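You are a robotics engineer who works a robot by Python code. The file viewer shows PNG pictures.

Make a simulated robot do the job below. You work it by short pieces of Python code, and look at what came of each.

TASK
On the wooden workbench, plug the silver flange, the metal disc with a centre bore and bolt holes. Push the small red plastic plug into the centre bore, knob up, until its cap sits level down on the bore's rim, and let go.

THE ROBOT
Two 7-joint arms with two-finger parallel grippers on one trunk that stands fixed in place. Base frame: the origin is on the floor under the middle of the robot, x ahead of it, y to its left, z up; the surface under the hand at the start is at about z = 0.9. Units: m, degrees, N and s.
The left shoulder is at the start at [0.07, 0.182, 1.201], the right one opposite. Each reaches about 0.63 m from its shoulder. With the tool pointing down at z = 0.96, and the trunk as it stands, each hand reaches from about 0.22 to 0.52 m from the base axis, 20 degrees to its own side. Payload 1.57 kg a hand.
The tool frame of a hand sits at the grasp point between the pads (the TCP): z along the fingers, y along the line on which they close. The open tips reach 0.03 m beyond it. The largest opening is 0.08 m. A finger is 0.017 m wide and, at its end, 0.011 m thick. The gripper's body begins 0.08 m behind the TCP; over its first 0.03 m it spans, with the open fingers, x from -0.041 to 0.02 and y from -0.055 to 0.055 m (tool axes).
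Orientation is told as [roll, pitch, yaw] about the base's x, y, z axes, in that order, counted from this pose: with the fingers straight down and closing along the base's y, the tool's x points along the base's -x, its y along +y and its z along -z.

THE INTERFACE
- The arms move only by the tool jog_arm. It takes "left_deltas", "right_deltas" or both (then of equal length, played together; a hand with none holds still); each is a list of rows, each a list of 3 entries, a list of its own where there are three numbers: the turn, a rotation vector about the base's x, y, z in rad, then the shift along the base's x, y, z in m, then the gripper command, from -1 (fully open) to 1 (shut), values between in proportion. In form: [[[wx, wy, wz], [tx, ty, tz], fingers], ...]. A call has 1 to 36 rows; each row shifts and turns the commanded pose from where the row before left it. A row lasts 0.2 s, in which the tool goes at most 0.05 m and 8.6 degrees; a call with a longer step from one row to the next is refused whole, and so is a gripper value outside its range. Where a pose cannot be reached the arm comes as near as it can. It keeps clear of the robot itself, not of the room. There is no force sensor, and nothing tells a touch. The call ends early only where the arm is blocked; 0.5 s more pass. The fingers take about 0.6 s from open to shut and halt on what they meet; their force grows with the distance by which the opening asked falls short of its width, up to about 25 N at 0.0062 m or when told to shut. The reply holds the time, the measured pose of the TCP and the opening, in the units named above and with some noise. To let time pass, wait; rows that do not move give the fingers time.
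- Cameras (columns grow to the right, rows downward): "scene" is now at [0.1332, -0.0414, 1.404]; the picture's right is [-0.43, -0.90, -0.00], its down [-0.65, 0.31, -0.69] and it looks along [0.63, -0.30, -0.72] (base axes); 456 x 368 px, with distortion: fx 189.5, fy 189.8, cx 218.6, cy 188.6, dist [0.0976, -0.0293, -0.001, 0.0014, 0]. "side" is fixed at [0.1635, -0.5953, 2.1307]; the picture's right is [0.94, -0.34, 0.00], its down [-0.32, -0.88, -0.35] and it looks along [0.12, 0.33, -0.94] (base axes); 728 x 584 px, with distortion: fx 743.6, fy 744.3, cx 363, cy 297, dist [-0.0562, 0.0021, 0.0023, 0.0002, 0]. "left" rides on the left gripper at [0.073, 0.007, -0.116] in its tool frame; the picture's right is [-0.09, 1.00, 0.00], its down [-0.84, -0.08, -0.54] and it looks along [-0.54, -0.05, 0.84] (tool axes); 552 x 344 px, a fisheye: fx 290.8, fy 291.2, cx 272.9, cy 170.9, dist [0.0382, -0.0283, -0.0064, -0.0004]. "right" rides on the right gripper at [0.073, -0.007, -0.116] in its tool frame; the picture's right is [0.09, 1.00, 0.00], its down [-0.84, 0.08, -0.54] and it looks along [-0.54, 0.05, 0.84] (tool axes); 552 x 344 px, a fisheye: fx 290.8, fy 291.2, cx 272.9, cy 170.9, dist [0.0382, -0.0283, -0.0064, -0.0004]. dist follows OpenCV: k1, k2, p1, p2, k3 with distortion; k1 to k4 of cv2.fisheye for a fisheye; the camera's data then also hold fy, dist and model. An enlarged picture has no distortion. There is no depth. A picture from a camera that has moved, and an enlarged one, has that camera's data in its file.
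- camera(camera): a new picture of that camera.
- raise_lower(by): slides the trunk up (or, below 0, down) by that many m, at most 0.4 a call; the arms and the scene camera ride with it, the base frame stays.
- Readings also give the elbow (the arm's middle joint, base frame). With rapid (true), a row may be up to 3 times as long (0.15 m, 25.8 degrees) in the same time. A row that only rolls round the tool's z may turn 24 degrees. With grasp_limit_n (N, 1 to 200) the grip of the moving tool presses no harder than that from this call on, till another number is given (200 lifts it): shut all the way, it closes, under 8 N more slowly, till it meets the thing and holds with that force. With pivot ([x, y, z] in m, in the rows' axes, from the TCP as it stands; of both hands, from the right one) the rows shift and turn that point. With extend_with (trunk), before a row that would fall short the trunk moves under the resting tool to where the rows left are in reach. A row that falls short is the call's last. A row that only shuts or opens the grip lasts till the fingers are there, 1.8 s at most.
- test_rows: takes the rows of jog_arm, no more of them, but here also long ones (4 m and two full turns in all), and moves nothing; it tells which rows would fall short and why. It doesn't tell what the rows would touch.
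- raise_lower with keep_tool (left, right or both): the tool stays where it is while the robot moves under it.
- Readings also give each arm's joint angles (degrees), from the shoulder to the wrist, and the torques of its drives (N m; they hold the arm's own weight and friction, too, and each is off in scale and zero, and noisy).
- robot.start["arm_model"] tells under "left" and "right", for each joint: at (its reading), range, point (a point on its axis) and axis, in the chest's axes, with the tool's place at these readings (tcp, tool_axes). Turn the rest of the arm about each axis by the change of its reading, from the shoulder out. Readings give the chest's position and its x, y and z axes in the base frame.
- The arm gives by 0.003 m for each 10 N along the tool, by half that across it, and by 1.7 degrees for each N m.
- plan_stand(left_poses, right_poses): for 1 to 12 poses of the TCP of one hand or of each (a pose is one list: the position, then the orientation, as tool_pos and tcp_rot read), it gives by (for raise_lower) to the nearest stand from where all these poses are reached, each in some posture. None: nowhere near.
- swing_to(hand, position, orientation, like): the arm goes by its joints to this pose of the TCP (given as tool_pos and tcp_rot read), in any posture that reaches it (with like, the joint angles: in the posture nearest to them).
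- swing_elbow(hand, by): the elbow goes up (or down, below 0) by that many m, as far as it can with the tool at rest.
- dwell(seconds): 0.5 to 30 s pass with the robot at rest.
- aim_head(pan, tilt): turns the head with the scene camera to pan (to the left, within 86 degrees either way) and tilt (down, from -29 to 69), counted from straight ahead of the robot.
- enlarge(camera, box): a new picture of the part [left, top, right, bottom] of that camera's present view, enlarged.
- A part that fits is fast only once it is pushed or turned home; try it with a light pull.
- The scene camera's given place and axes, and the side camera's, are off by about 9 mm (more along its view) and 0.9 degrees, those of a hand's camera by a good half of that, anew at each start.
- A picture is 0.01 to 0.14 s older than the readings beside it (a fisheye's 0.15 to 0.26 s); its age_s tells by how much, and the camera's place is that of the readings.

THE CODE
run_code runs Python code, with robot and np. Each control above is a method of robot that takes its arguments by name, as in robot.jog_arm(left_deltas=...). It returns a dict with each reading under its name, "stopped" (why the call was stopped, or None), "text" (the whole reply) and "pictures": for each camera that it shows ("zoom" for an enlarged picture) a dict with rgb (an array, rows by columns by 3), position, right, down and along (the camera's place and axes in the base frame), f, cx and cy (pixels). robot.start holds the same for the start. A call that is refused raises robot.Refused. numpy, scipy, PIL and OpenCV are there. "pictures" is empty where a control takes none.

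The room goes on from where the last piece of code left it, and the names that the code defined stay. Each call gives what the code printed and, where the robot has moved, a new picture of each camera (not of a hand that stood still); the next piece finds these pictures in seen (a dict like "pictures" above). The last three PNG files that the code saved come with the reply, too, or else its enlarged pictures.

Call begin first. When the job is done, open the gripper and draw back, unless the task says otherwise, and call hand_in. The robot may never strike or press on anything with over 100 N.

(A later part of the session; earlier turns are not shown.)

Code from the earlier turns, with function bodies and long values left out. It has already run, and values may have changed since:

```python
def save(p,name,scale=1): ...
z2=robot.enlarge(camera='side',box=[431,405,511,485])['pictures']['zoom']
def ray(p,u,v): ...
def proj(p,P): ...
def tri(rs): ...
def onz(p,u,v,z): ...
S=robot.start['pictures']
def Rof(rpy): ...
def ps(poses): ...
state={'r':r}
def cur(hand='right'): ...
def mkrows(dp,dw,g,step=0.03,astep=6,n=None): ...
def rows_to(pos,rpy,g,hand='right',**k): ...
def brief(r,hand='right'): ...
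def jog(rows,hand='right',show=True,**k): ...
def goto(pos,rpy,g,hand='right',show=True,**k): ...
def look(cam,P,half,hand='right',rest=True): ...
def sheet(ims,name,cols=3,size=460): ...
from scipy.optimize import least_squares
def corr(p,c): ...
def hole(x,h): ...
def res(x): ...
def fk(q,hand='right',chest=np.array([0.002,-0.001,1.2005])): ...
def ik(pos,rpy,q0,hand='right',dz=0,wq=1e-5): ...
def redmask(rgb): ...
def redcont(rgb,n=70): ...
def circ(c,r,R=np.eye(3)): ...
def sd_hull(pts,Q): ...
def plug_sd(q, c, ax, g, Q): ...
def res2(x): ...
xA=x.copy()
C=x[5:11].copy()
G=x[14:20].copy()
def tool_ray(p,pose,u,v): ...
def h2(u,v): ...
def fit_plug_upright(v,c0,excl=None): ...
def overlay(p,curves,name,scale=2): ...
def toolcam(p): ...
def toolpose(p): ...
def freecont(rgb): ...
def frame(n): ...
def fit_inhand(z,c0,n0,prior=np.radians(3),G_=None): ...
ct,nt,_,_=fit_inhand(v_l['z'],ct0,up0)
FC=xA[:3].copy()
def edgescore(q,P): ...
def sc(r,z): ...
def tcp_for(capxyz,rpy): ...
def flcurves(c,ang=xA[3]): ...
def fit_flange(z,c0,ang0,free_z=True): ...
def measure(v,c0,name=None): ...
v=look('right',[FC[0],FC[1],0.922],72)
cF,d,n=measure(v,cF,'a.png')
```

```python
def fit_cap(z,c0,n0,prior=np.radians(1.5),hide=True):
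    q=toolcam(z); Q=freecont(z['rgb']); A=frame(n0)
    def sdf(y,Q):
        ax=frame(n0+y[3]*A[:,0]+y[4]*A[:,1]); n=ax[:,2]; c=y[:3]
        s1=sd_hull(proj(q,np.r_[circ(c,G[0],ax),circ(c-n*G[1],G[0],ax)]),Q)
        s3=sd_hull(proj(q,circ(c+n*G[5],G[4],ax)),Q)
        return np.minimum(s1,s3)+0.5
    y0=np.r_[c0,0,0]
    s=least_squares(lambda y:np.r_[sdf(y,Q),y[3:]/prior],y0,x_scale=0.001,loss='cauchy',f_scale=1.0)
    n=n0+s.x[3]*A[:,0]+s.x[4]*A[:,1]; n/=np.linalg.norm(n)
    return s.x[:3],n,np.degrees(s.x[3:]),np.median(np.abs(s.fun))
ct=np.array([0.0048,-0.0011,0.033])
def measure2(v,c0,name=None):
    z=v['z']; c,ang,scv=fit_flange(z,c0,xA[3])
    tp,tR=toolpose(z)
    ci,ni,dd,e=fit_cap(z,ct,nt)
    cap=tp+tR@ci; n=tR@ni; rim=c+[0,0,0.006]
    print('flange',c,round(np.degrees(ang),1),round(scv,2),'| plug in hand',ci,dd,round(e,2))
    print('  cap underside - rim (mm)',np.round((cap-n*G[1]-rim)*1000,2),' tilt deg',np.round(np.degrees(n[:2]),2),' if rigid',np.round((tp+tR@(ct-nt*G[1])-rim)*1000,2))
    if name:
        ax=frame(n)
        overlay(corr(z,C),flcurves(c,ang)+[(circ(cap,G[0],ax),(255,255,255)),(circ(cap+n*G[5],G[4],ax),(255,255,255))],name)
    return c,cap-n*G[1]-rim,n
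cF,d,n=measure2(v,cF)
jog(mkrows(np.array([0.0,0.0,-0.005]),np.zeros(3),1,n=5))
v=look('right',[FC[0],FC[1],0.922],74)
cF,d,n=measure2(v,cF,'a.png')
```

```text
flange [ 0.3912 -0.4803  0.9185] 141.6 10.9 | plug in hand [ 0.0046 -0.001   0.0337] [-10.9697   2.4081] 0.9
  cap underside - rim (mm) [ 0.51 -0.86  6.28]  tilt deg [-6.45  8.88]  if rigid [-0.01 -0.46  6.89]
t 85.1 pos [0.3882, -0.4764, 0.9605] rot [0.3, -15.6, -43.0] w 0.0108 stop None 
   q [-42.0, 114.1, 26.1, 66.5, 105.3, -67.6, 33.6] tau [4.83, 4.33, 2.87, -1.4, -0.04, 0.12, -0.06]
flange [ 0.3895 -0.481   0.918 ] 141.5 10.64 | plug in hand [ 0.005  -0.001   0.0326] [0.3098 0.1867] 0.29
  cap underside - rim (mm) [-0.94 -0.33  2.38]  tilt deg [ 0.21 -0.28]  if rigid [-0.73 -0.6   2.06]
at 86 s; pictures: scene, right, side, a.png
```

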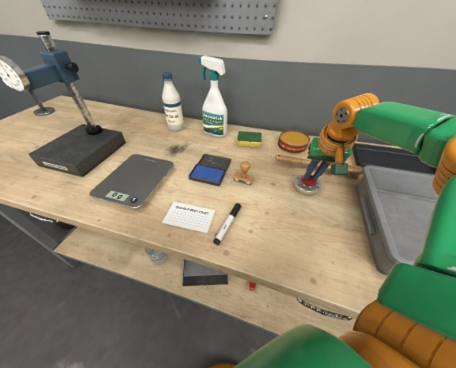

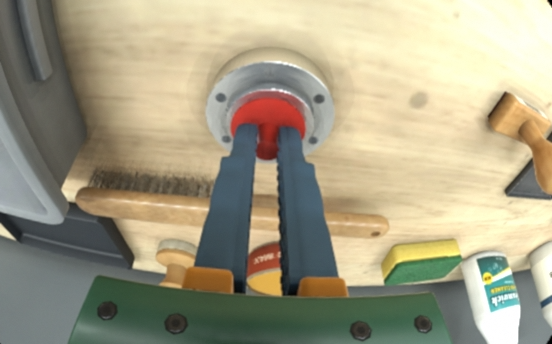

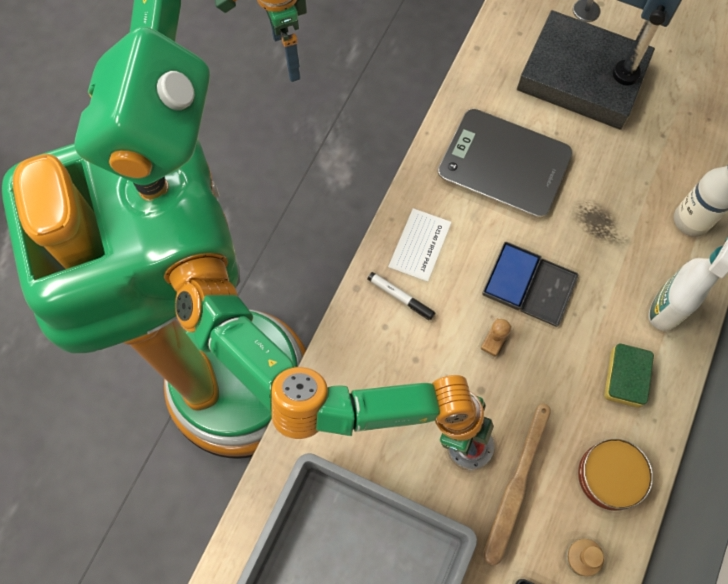

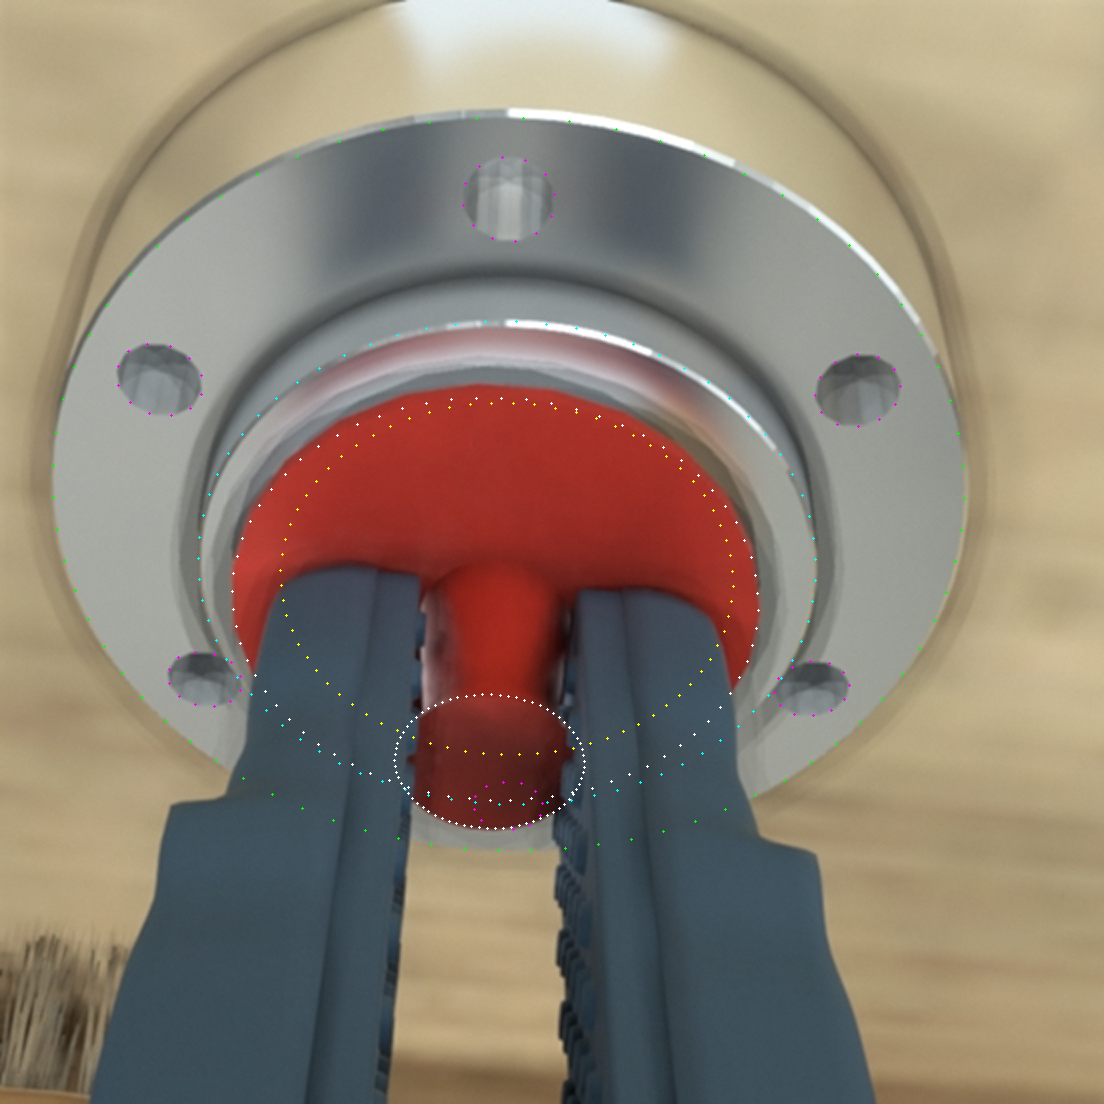

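```python
jog([[[0,0,0],[0.0006,0.0004,0],1]]+mkrows(np.array([0.0,0.0,-0.003]),np.zeros(3),1,n=4))
v=look('right',[FC[0],FC[1],0.922],74)
cF,d,n=measure2(v,cF,'a.png'); brief(state['r'])
```

```text
t 86.7 pos [0.3884, -0.4765, 0.9584] rot [0.3, -15.5, -43.0] w 0.0108 stop None 
   q [-42.6, 114.2, 26.2, 66.5, 105.5, -67.1, 33.8] tau [4.68, 4.51, 2.88, -1.26, -0.08, 0.19, -0.03]
flange [ 0.3915 -0.4794  0.9191] 141.6 10.53 | plug in hand [ 0.005  -0.0011  0.0323] [-1.8995  0.4596] 0.34
  cap underside - rim (mm) [-0.2   0.32  0.27]  tilt deg [-1.22  1.35]  if rigid [ 0.01  0.07 -0.38]
t 87.2 pos [0.3884, -0.4764, 0.9584] rot [0.3, -15.5, -43.0] w 0.0108 stop None 
   q [-42.6, 114.2, 26.2, 66.5, 105.5, -67.1, 33.8] tau [4.62, 4.67, 2.84, -1.31, -0.11, 0.2, -0.03]
at 87 s; pictures: scene, side, a.png
```

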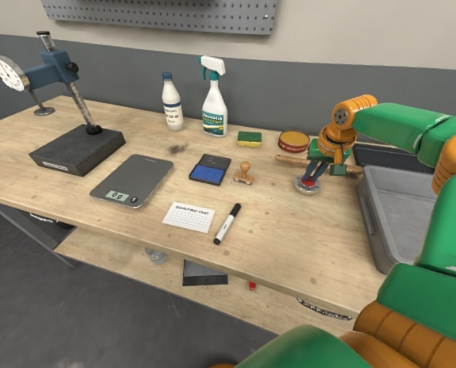

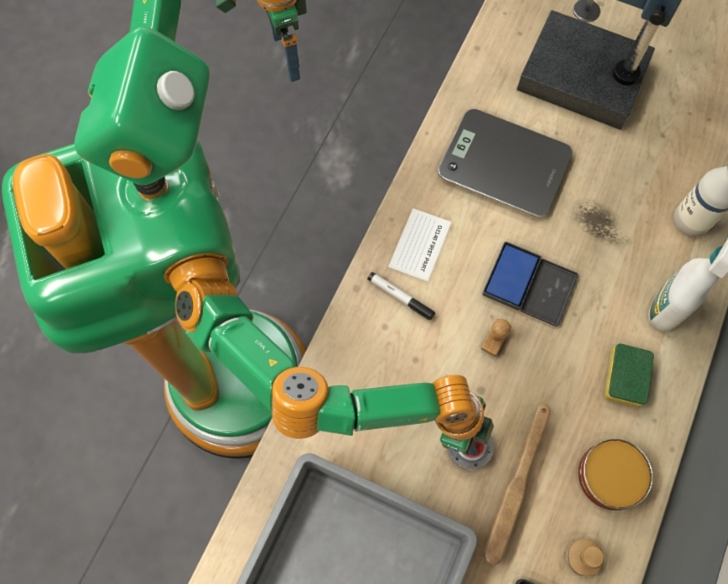

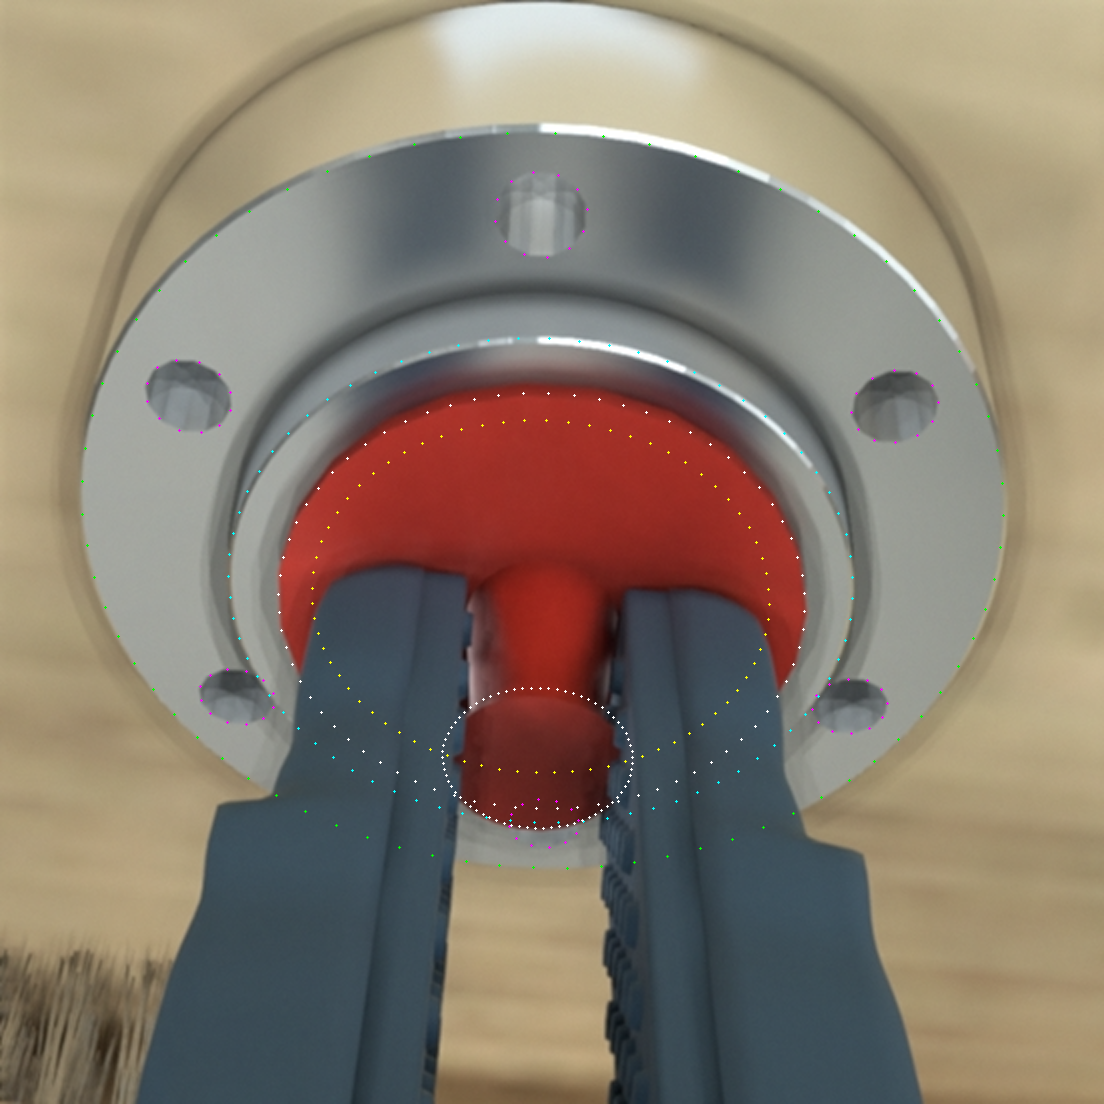

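```python
jog(mkrows(np.array([0.0,0.0,-0.004]),np.zeros(3),1,n=5))
v=look('right',[FC[0],FC[1],0.922],74)
cF,d,n=measure2(v,cF,'a.png'); brief(state['r'])
```

```text
t 88.4 pos [0.3885, -0.475, 0.9583] rot [0.2, -15.7, -42.9] w 0.0108 stop None 
   q [-43.4, 114.6, 26.4, 66.1, 105.7, -66.7, 33.8] tau [0.7, 2.55, 0.99, 0.61, 0.92, -0.35, -0.02]
flange [ 0.3907 -0.4799  0.919 ] 141.5 10.44 | plug in hand [ 0.005  -0.0011  0.0325] [-0.8524  0.7392] 0.42
  cap underside - rim (mm) [-0.22  0.89 -0.13]  tilt deg [-0.3   1.17]  if rigid [-0.02  0.67 -0.54]
t 88.9 pos [0.3885, -0.475, 0.9582] rot [0.2, -15.7, -42.9] w 0.0108 stop None 
   q [-43.5, 114.7, 26.4, 66.1, 105.7, -66.7, 33.7] tau [1.08, 2.55, 1.06, 0.6, 0.9, -0.38, -0.02]
at 89 s; pictures: scene, side, a.png
```

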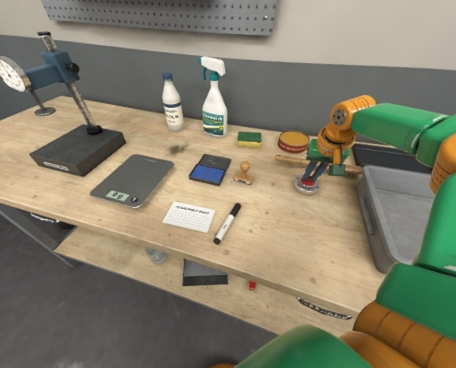

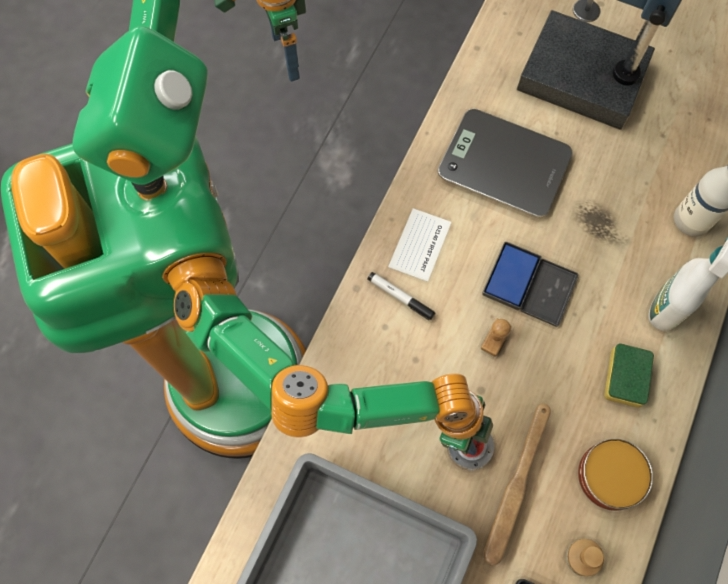

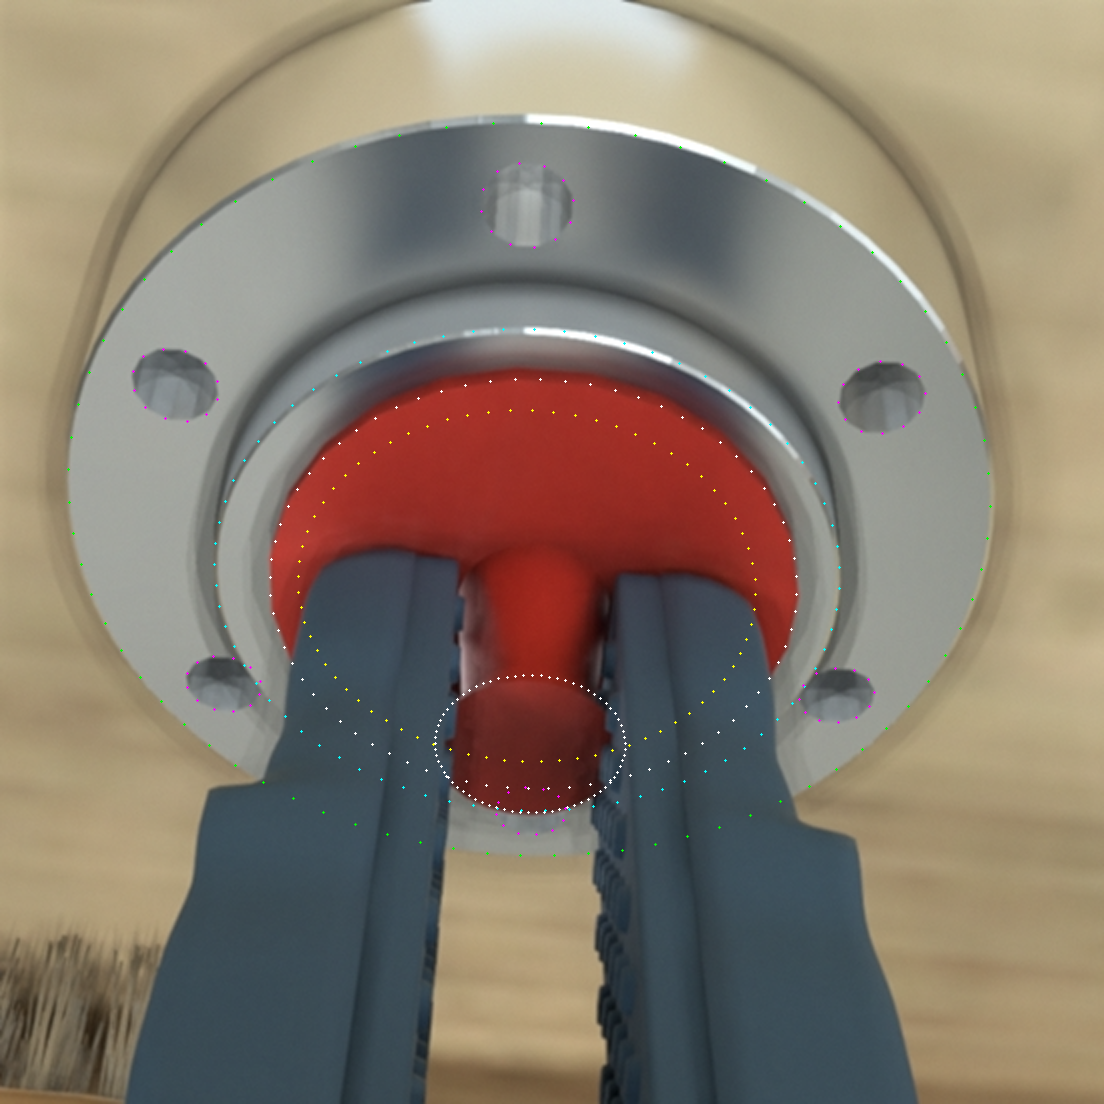

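```python
jog(mkrows(np.array([0.0,-0.0008,-0.003]),np.zeros(3),1,n=4))
v1=look('right',[FC[0],FC[1],0.922],74)
cF,d,n=measure2(v1,cF)
jog(mkrows(np.array([0.0,0.0006,0.0073]),np.zeros(3),1,n=6))
v2=look('right',[FC[0],FC[1],0.922],74)
cF,d,n=measure2(v2,cF)
jog(mkrows(np.array([0.0,0.0,0.002]),np.zeros(3),1,n=3))
v3=look('right',[FC[0],FC[1],0.922],74)
cF,d,n=measure2(v3,cF)
sheet([a['z']['rgb'] for a in (v1,v2,v3)],'a.png',cols=3,size=552)
```

```text
t 90.1 pos [0.3885, -0.4749, 0.9582] rot [0.1, -16.0, -42.8] w 0.0108 stop None 
   q [-44.3, 114.9, 26.7, 65.2, 106.2, -66.3, 33.2] tau [0.35, 1.32, -0.14, 1.4, 0.87, -0.6, 0.02]
flange [ 0.3906 -0.4799  0.919 ] 141.5 10.13 | plug in hand [ 0.005  -0.0011  0.0324] [-0.6885  1.0146] 0.42
  cap underside - rim (mm) [-0.19  0.9  -0.16]  tilt deg [-0.12  1.29]  if rigid [ 0.08  0.66 -0.63]
t 92.0 pos [0.3891, -0.4745, 0.9577] rot [0.2, -15.5, -43.0] w 0.0108 stop None 
   q [-43.0, 114.5, 26.3, 66.2, 105.7, -67.0, 33.8] tau [4.8, 3.8, 2.48, -0.86, -0.18, 0.14, -0.02]
flange [ 0.3909 -0.4803  0.9179] 141.5 10.67 | plug in hand [ 0.005  -0.0011  0.0325] [-0.8673  0.4767] 0.34
  cap underside - rim (mm) [ 0.6   0.66 -0.08]  tilt deg [-0.55  0.76]  if rigid [ 0.84  0.47 -0.49]
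t 93.4 pos [0.387, -0.4758, 0.9599] rot [0.3, -15.4, -43.0] w 0.0108 stop None 
   q [-42.2, 114.1, 26.1, 66.5, 105.4, -67.4, 33.7] tau [4.52, 5.09, 2.98, -1.49, -0.07, 0.16, -0.04]
flange [ 0.3915 -0.4808  0.9184] 141.5 10.47 | plug in hand [ 0.005  -0.0011  0.0326] [0.4002 0.2281] 0.32
  cap underside - rim (mm) [-0.65  0.1   1.44]  tilt deg [ 0.35 -0.35]  if rigid [-0.4  -0.16  1.12]
at 94 s; pictures: scene, side, a.png
```

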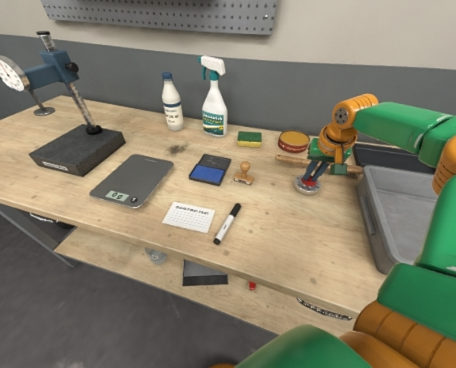

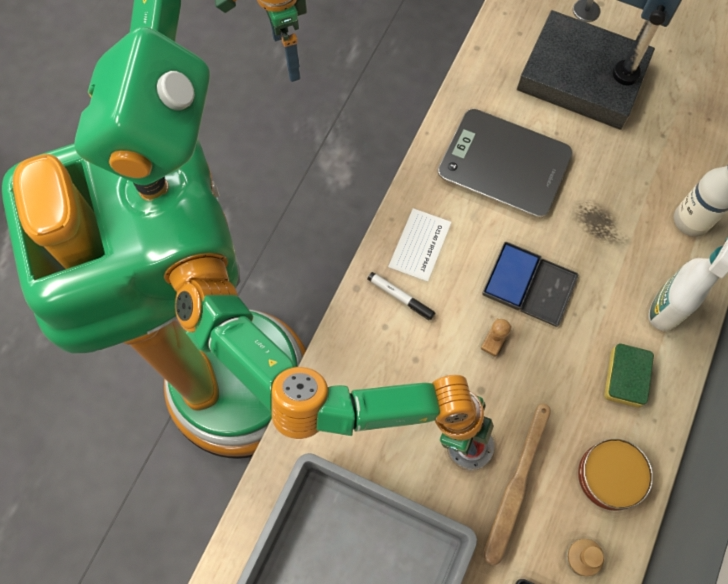

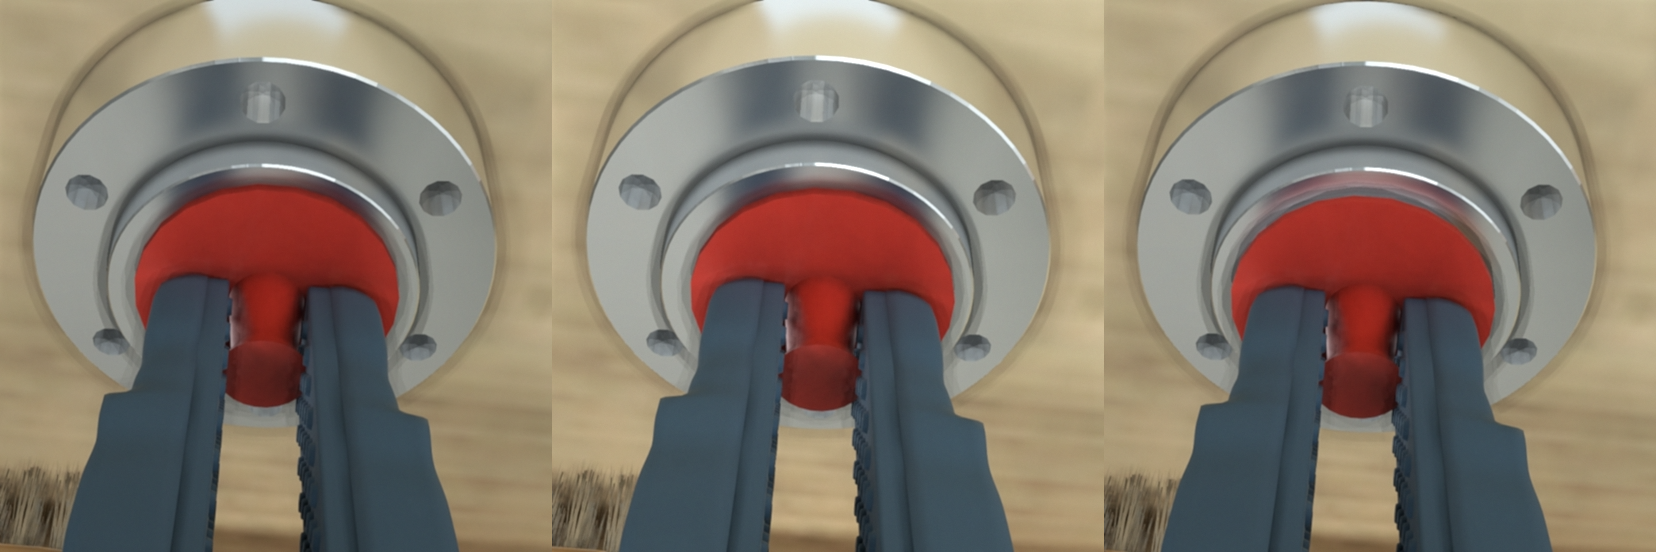

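```python
jog([[[0,0,0],[0.0004,-0.0001,0],1]]+mkrows(np.array([0.0,0.0,-0.0032]),np.zeros(3),1,n=5))
v=look('right',[FC[0],FC[1],0.922],74)
cF,d,n=measure2(v,cF,'a.png')
```

```text
t 95.5 pos [0.3887, -0.4749, 0.9576] rot [0.2, -15.9, -43.0] w 0.0108 stop None 
   q [-43.0, 114.5, 26.2, 66.4, 105.5, -66.7, 33.9] tau [3.16, 4.19, 2.43, -0.78, 0.37, -0.14, -0.03]
flange [ 0.3905 -0.4797  0.9185] 141.5 10.52 | plug in hand [ 0.005  -0.0011  0.0327] [-0.5787  0.3419] 0.3
  cap underside - rim (mm) [ 0.52  0.35 -0.26]  tilt deg [-0.49  0.65]  if rigid [ 0.7   0.21 -0.55]
at 96 s; pictures: scene, side, a.png
```

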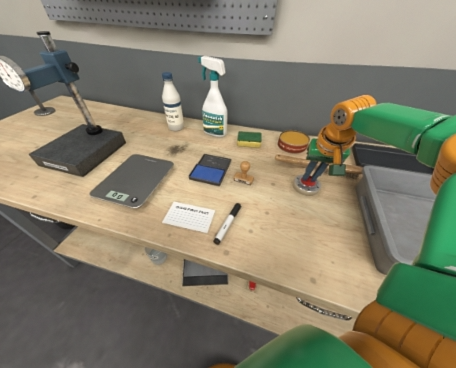

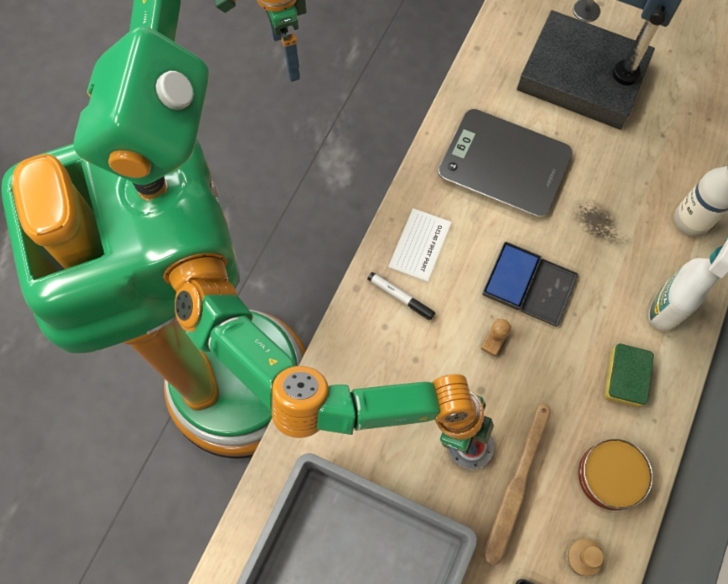

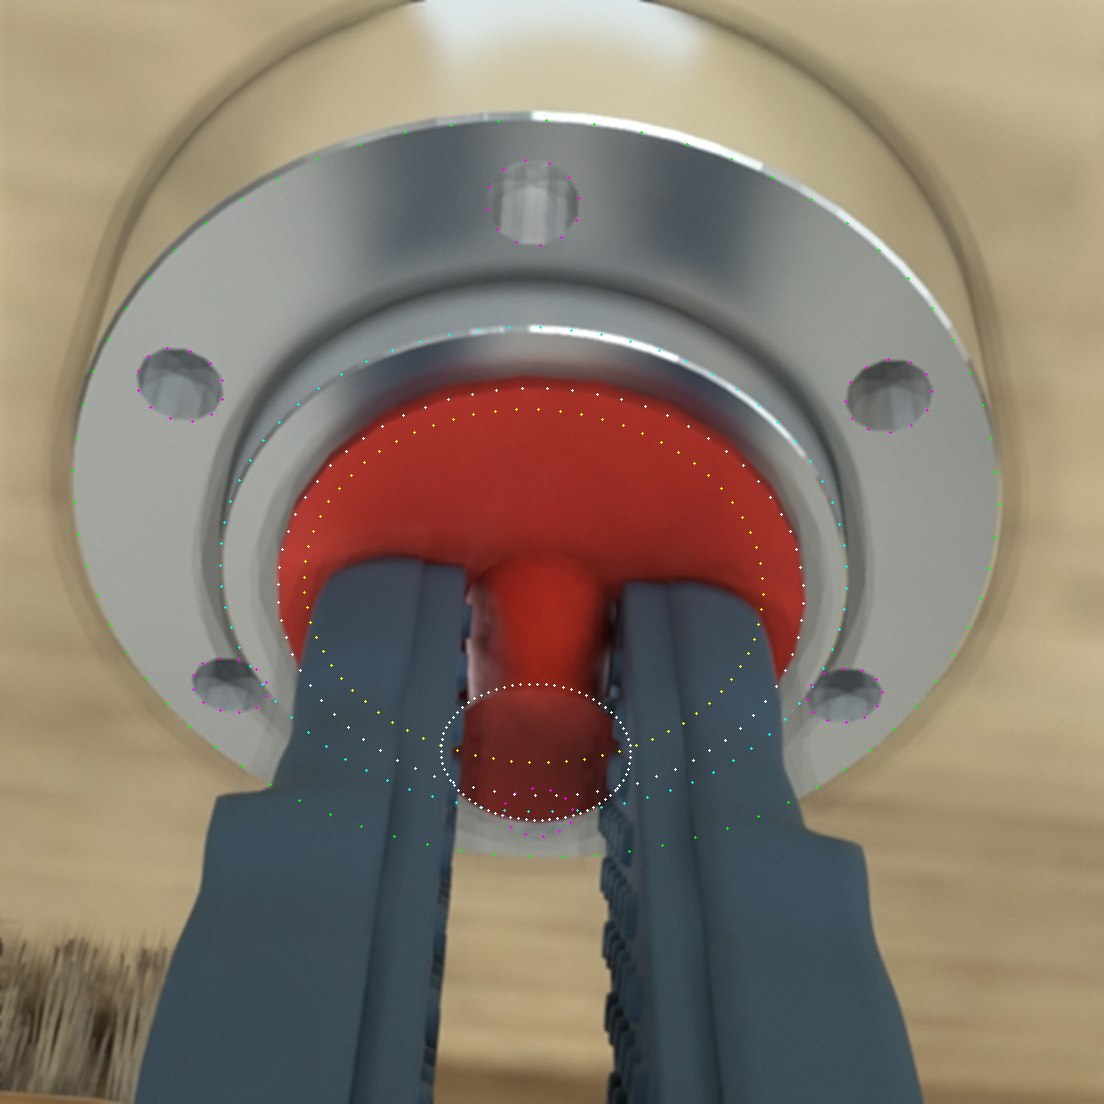

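```python
jog([[[0,0,0],[0,0,0.0008],1]]+[[[0,0,0],[0,0,0],g] for g in (0.85,0.75,0.65,0.5,0.3,0.1,0.1)])
jog(mkrows(np.array([-0.004,0.004,0.045]),np.zeros(3),0.1,n=6))
jog([[[0,0,0],[0,0,0],-1]]*3)
fv=[look('right',[FC[0],FC[1],0.925],60)]
for pos,rpy in [([0.335,-0.425,0.985],[0,-35,-43]),([0.375,-0.40,0.985],[0,-35,-80])]:
    try: goto(pos,rpy,-1)
    except RuntimeError: continue
    fv.append(look('right',[FC[0],FC[1],0.925],55))
sz=robot.enlarge(camera='side',box=[431,405,511,485])['pictures']['zoom']
sheet([a['z']['rgb'] for a in fv]+[sz['rgb']],'a.png',cols=2,size=640)
for a in fv:
    c,ang,scv=fit_flange(a['z'],FC,xA[3]); q=corr(a['z'],C); Q=redcont(a['z']['rgb'],200)
    def f(y):
        ax=frame(np.array([y[3],y[4],1.])); n=ax[:,2]; cc=y[:3]
        s1=sd_hull(proj(q,np.r_[circ(cc,G[0],ax),circ(cc-n*G[1],G[0],ax)]),Q); s3=sd_hull(proj(q,circ(cc+n*G[5],G[4],ax)),Q)
        s4=sd_hull(proj(q,np.r_[circ(cc,0.0058,ax),circ(cc+n*G[5],0.005,ax)]),Q)
        return np.minimum(np.minimum(s1,s3),s4)+0.5
    s=least_squares(f,np.r_[c+[0,0,0.0075],0,0],x_scale=0.001,loss='cauchy')
    print('flange',c,round(np.degrees(ang),1),'cap underside - rim mm',np.round((s.x[:3]-c-[0,0,0.0075])*1000,2),'tilt',np.round(np.degrees(s.x[3:]),2))
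```

```text
t 98.4 pos [0.3891, -0.4752, 0.9574] rot [0.2, -15.4, -42.9] w 0.0363 stop None 
   q [-43.7, 114.9, 26.6, 65.4, 106.3, -67.1, 33.2] tau [4.56, 3.95, 2.45, -1.29, -0.2, 0.17, -0.03]
t 100.1 pos [0.3838, -0.4736, 1.0014] rot [0.1, -15.4, -42.9] w 0.0361 stop None 
   q [-35.6, 116.2, 26.7, 64.8, 105.9, -75.5, 32.3] tau [4.93, 4.42, 2.64, -1.0, -0.17, 0.12, -0.06]
t 101.3 pos [0.3834, -0.4733, 1.0011] rot [0.2, -15.7, -43.0] w 0.0801 stop None 
   q [-34.7, 115.6, 26.4, 65.9, 105.2, -75.3, 33.0] tau [4.86, 4.54, 2.86, -1.07, -0.14, 0.18, -0.05]
t 103.1 pos [0.3365, -0.4227, 0.9862] rot [0.1, -35.3, -43.4] w 0.0801 stop None 
   q [-8.5, 68.6, 33.4, 123.6, 50.8, -103.4, 54.3] tau [3.09, 5.2, 2.99, 0.68, -0.37, 0.4, 0.0]
t 105.6 pos [0.375, -0.4002, 0.9857] rot [0.1, -34.7, -79.8] w 0.0801 stop None 
   q [-39.0, 126.8, 26.1, 101.8, 81.8, -80.7, 116.4] tau [5.29, 2.95, 2.76, -1.49, -0.4, -0.15, -0.08]
flange [ 0.3906 -0.4813  0.9177] 141.8 cap underside - rim mm [-0.37 -1.13 -0.19] tilt [-0.06  0.08]
flange [ 0.3898 -0.4806  0.9185] 141.7 cap underside - rim mm [-0.62 -0.88  0.15] tilt [-0.23  0.14]
flange [ 0.3909 -0.4801  0.9185] 141.8 cap underside - rim mm [-0.47 -1.07  0.05] tilt [-0.23  0.03]
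at 106 s; pictures: scene, right, side, a.png
```

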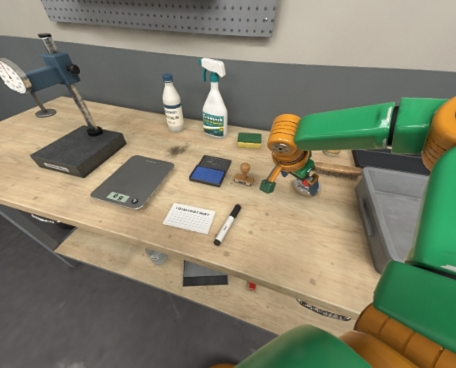

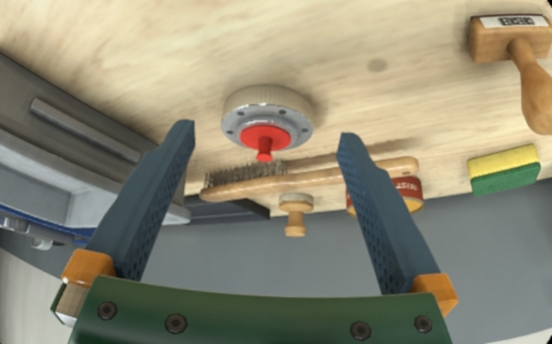

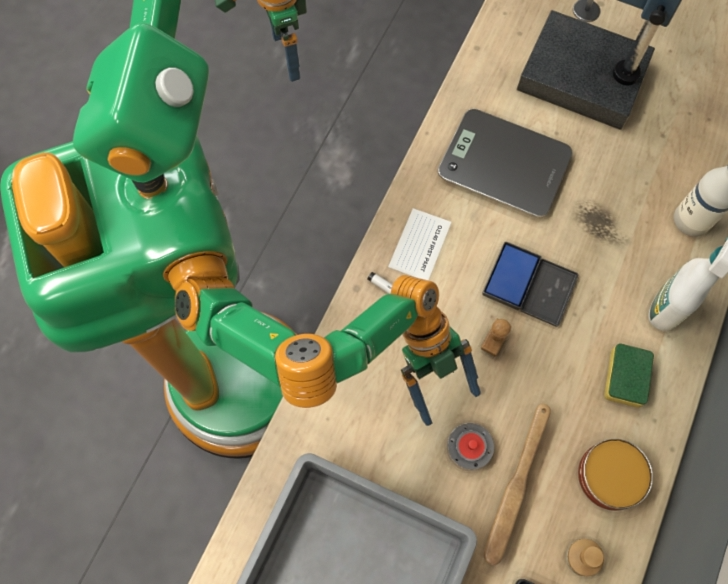

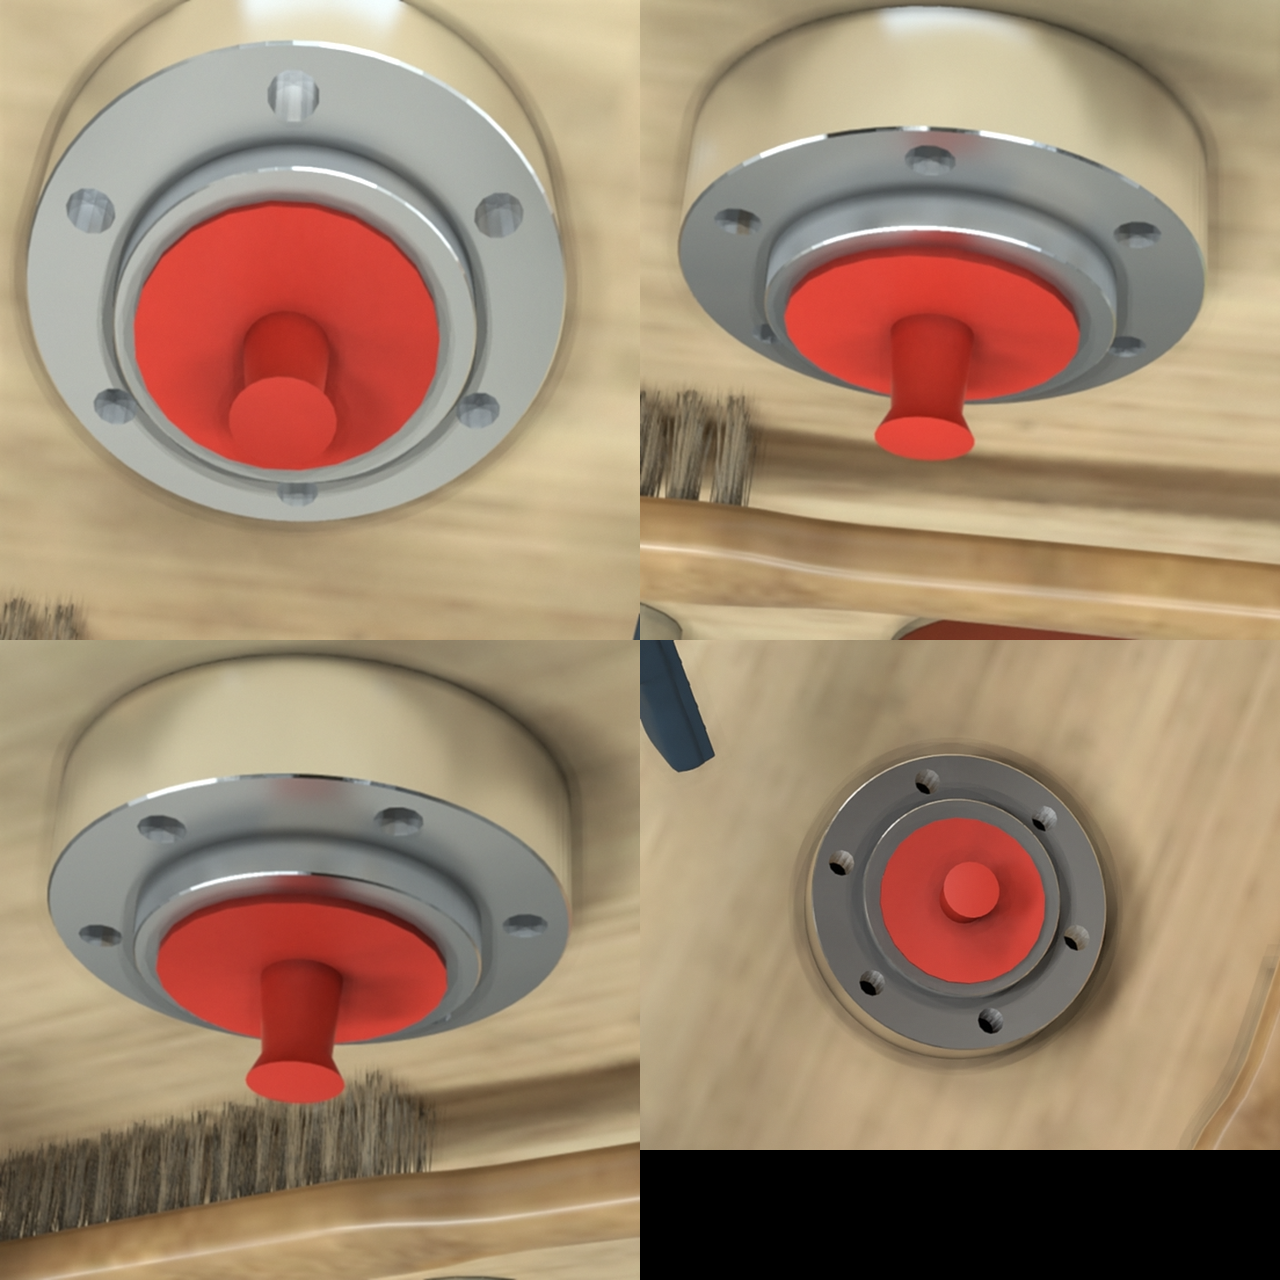

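```python
goto([0.36,-0.39,1.07],[0,-25,-60],-1)
goto([0.26,-0.31,1.11],[0,-5,-20],-1)
state['r']=robot.dwell(seconds=2)
e=robot.camera(camera='side')['pictures']['side']
sz2=robot.enlarge(camera='side',box=[431,405,511,485])['pictures']['zoom']
sheet([S['side']['rgb'],e['rgb'],z2['rgb'],sz2['rgb']],'a.png',cols=2,size=700)
```

```text
t 107.4 pos [0.3597, -0.3911, 1.0705] rot [0.3, -24.9, -59.9] w 0.0801 stop None 
   q [-16.2, 117.6, 28.9, 99.8, 93.3, -90.9, 80.5] tau [3.68, 4.71, 2.99, -1.3, -0.43, 0.16, -0.01]
t 109.4 pos [0.2586, -0.3107, 1.1093] rot [-0.5, -5.5, -20.2] w 0.0801 stop None 
   q [12.3, 115.4, 21.4, 110.1, 122.9, -106.9, 47.8] tau [1.86, 4.45, 2.73, -1.63, 0.01, 0.02, -0.05]
at 111 s; pictures: scene, right, side, a.png
```

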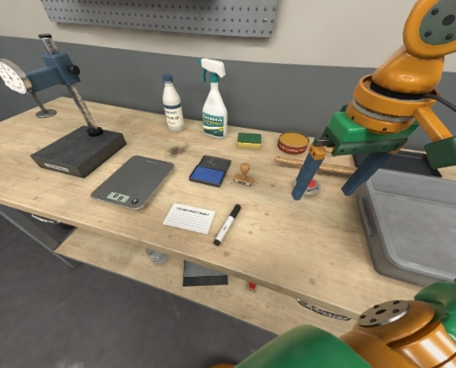

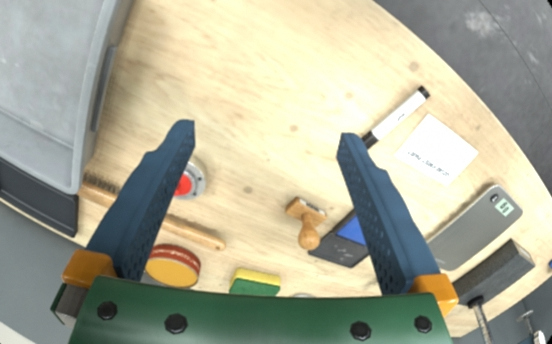

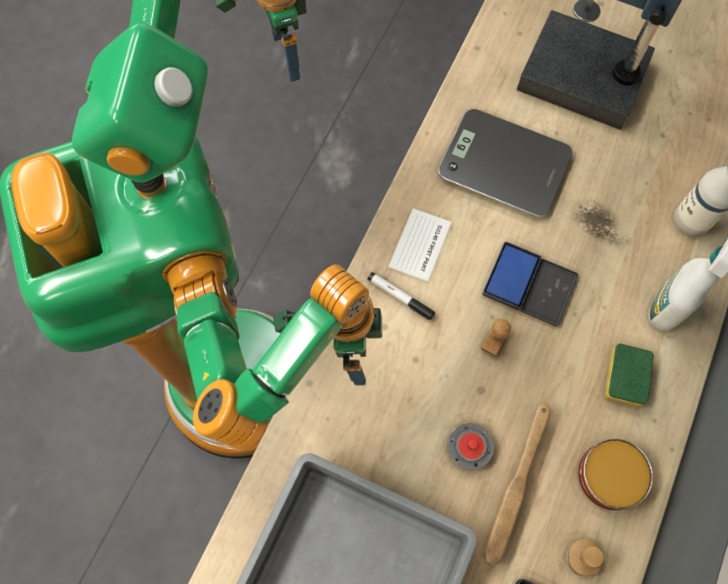

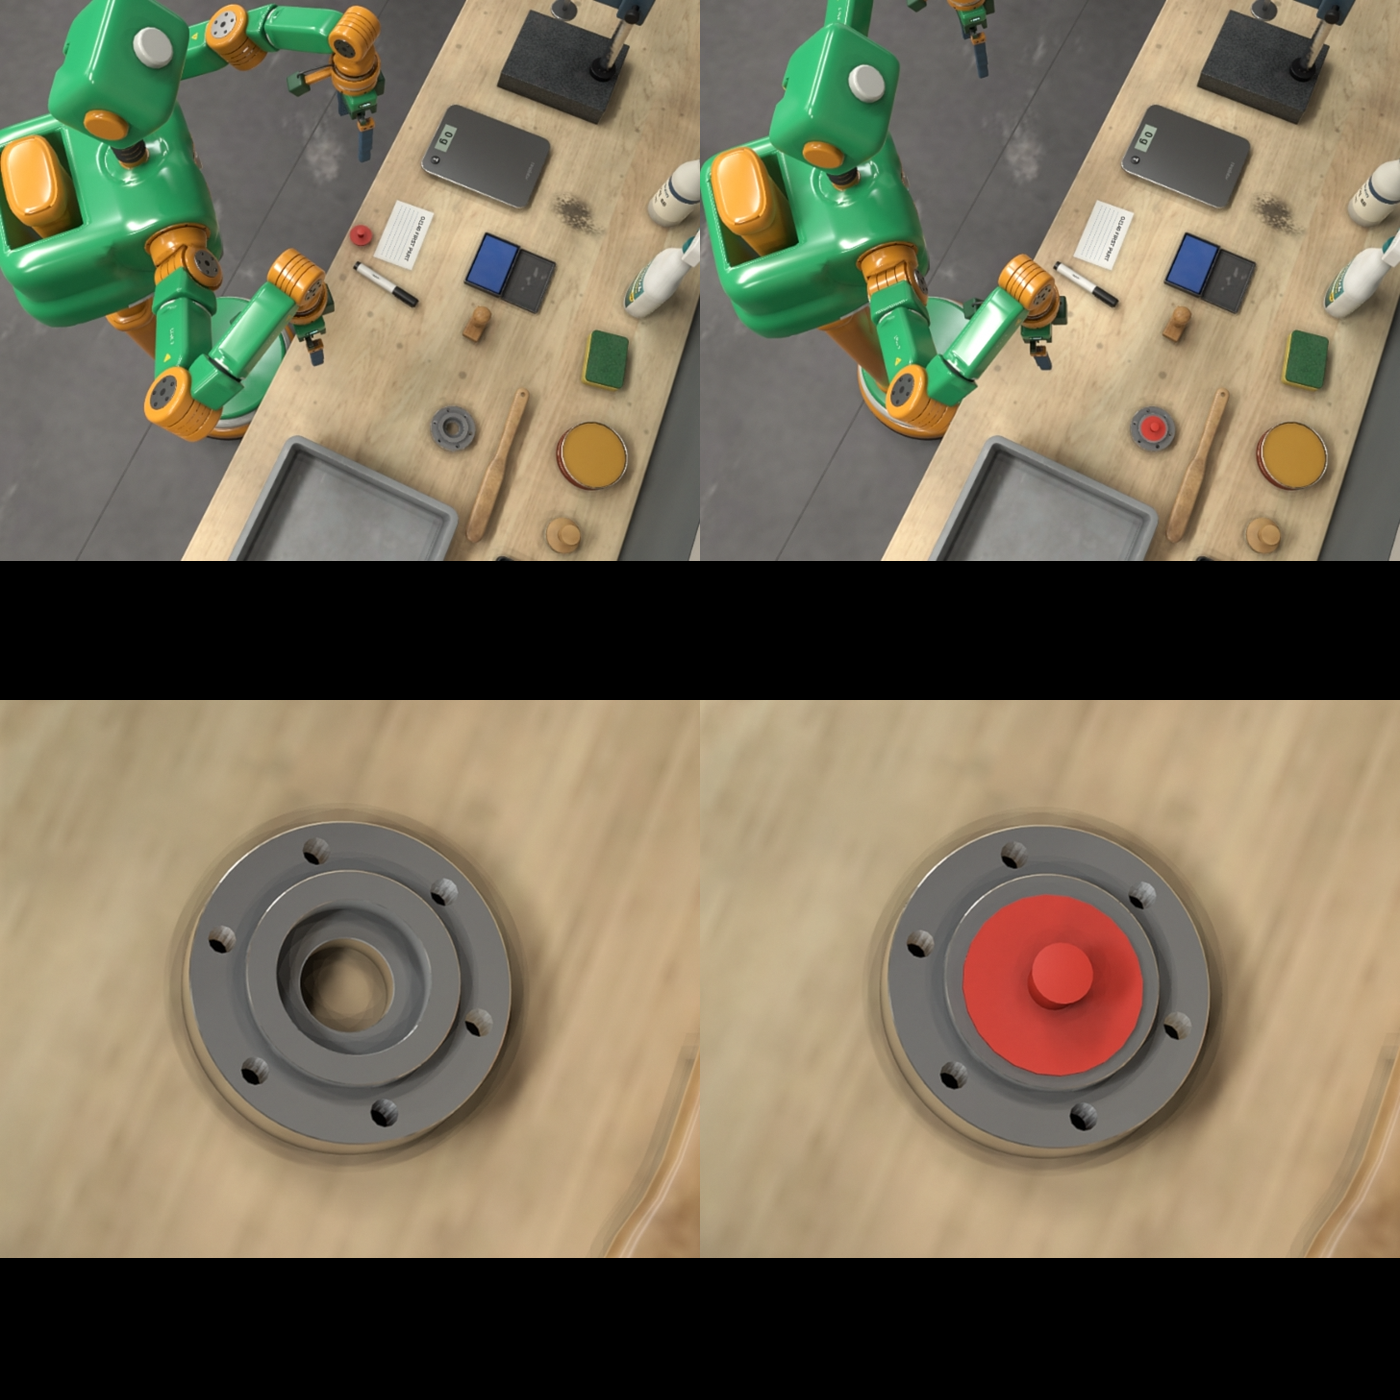

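Request:
hand_in()

```text
Handed in.
```

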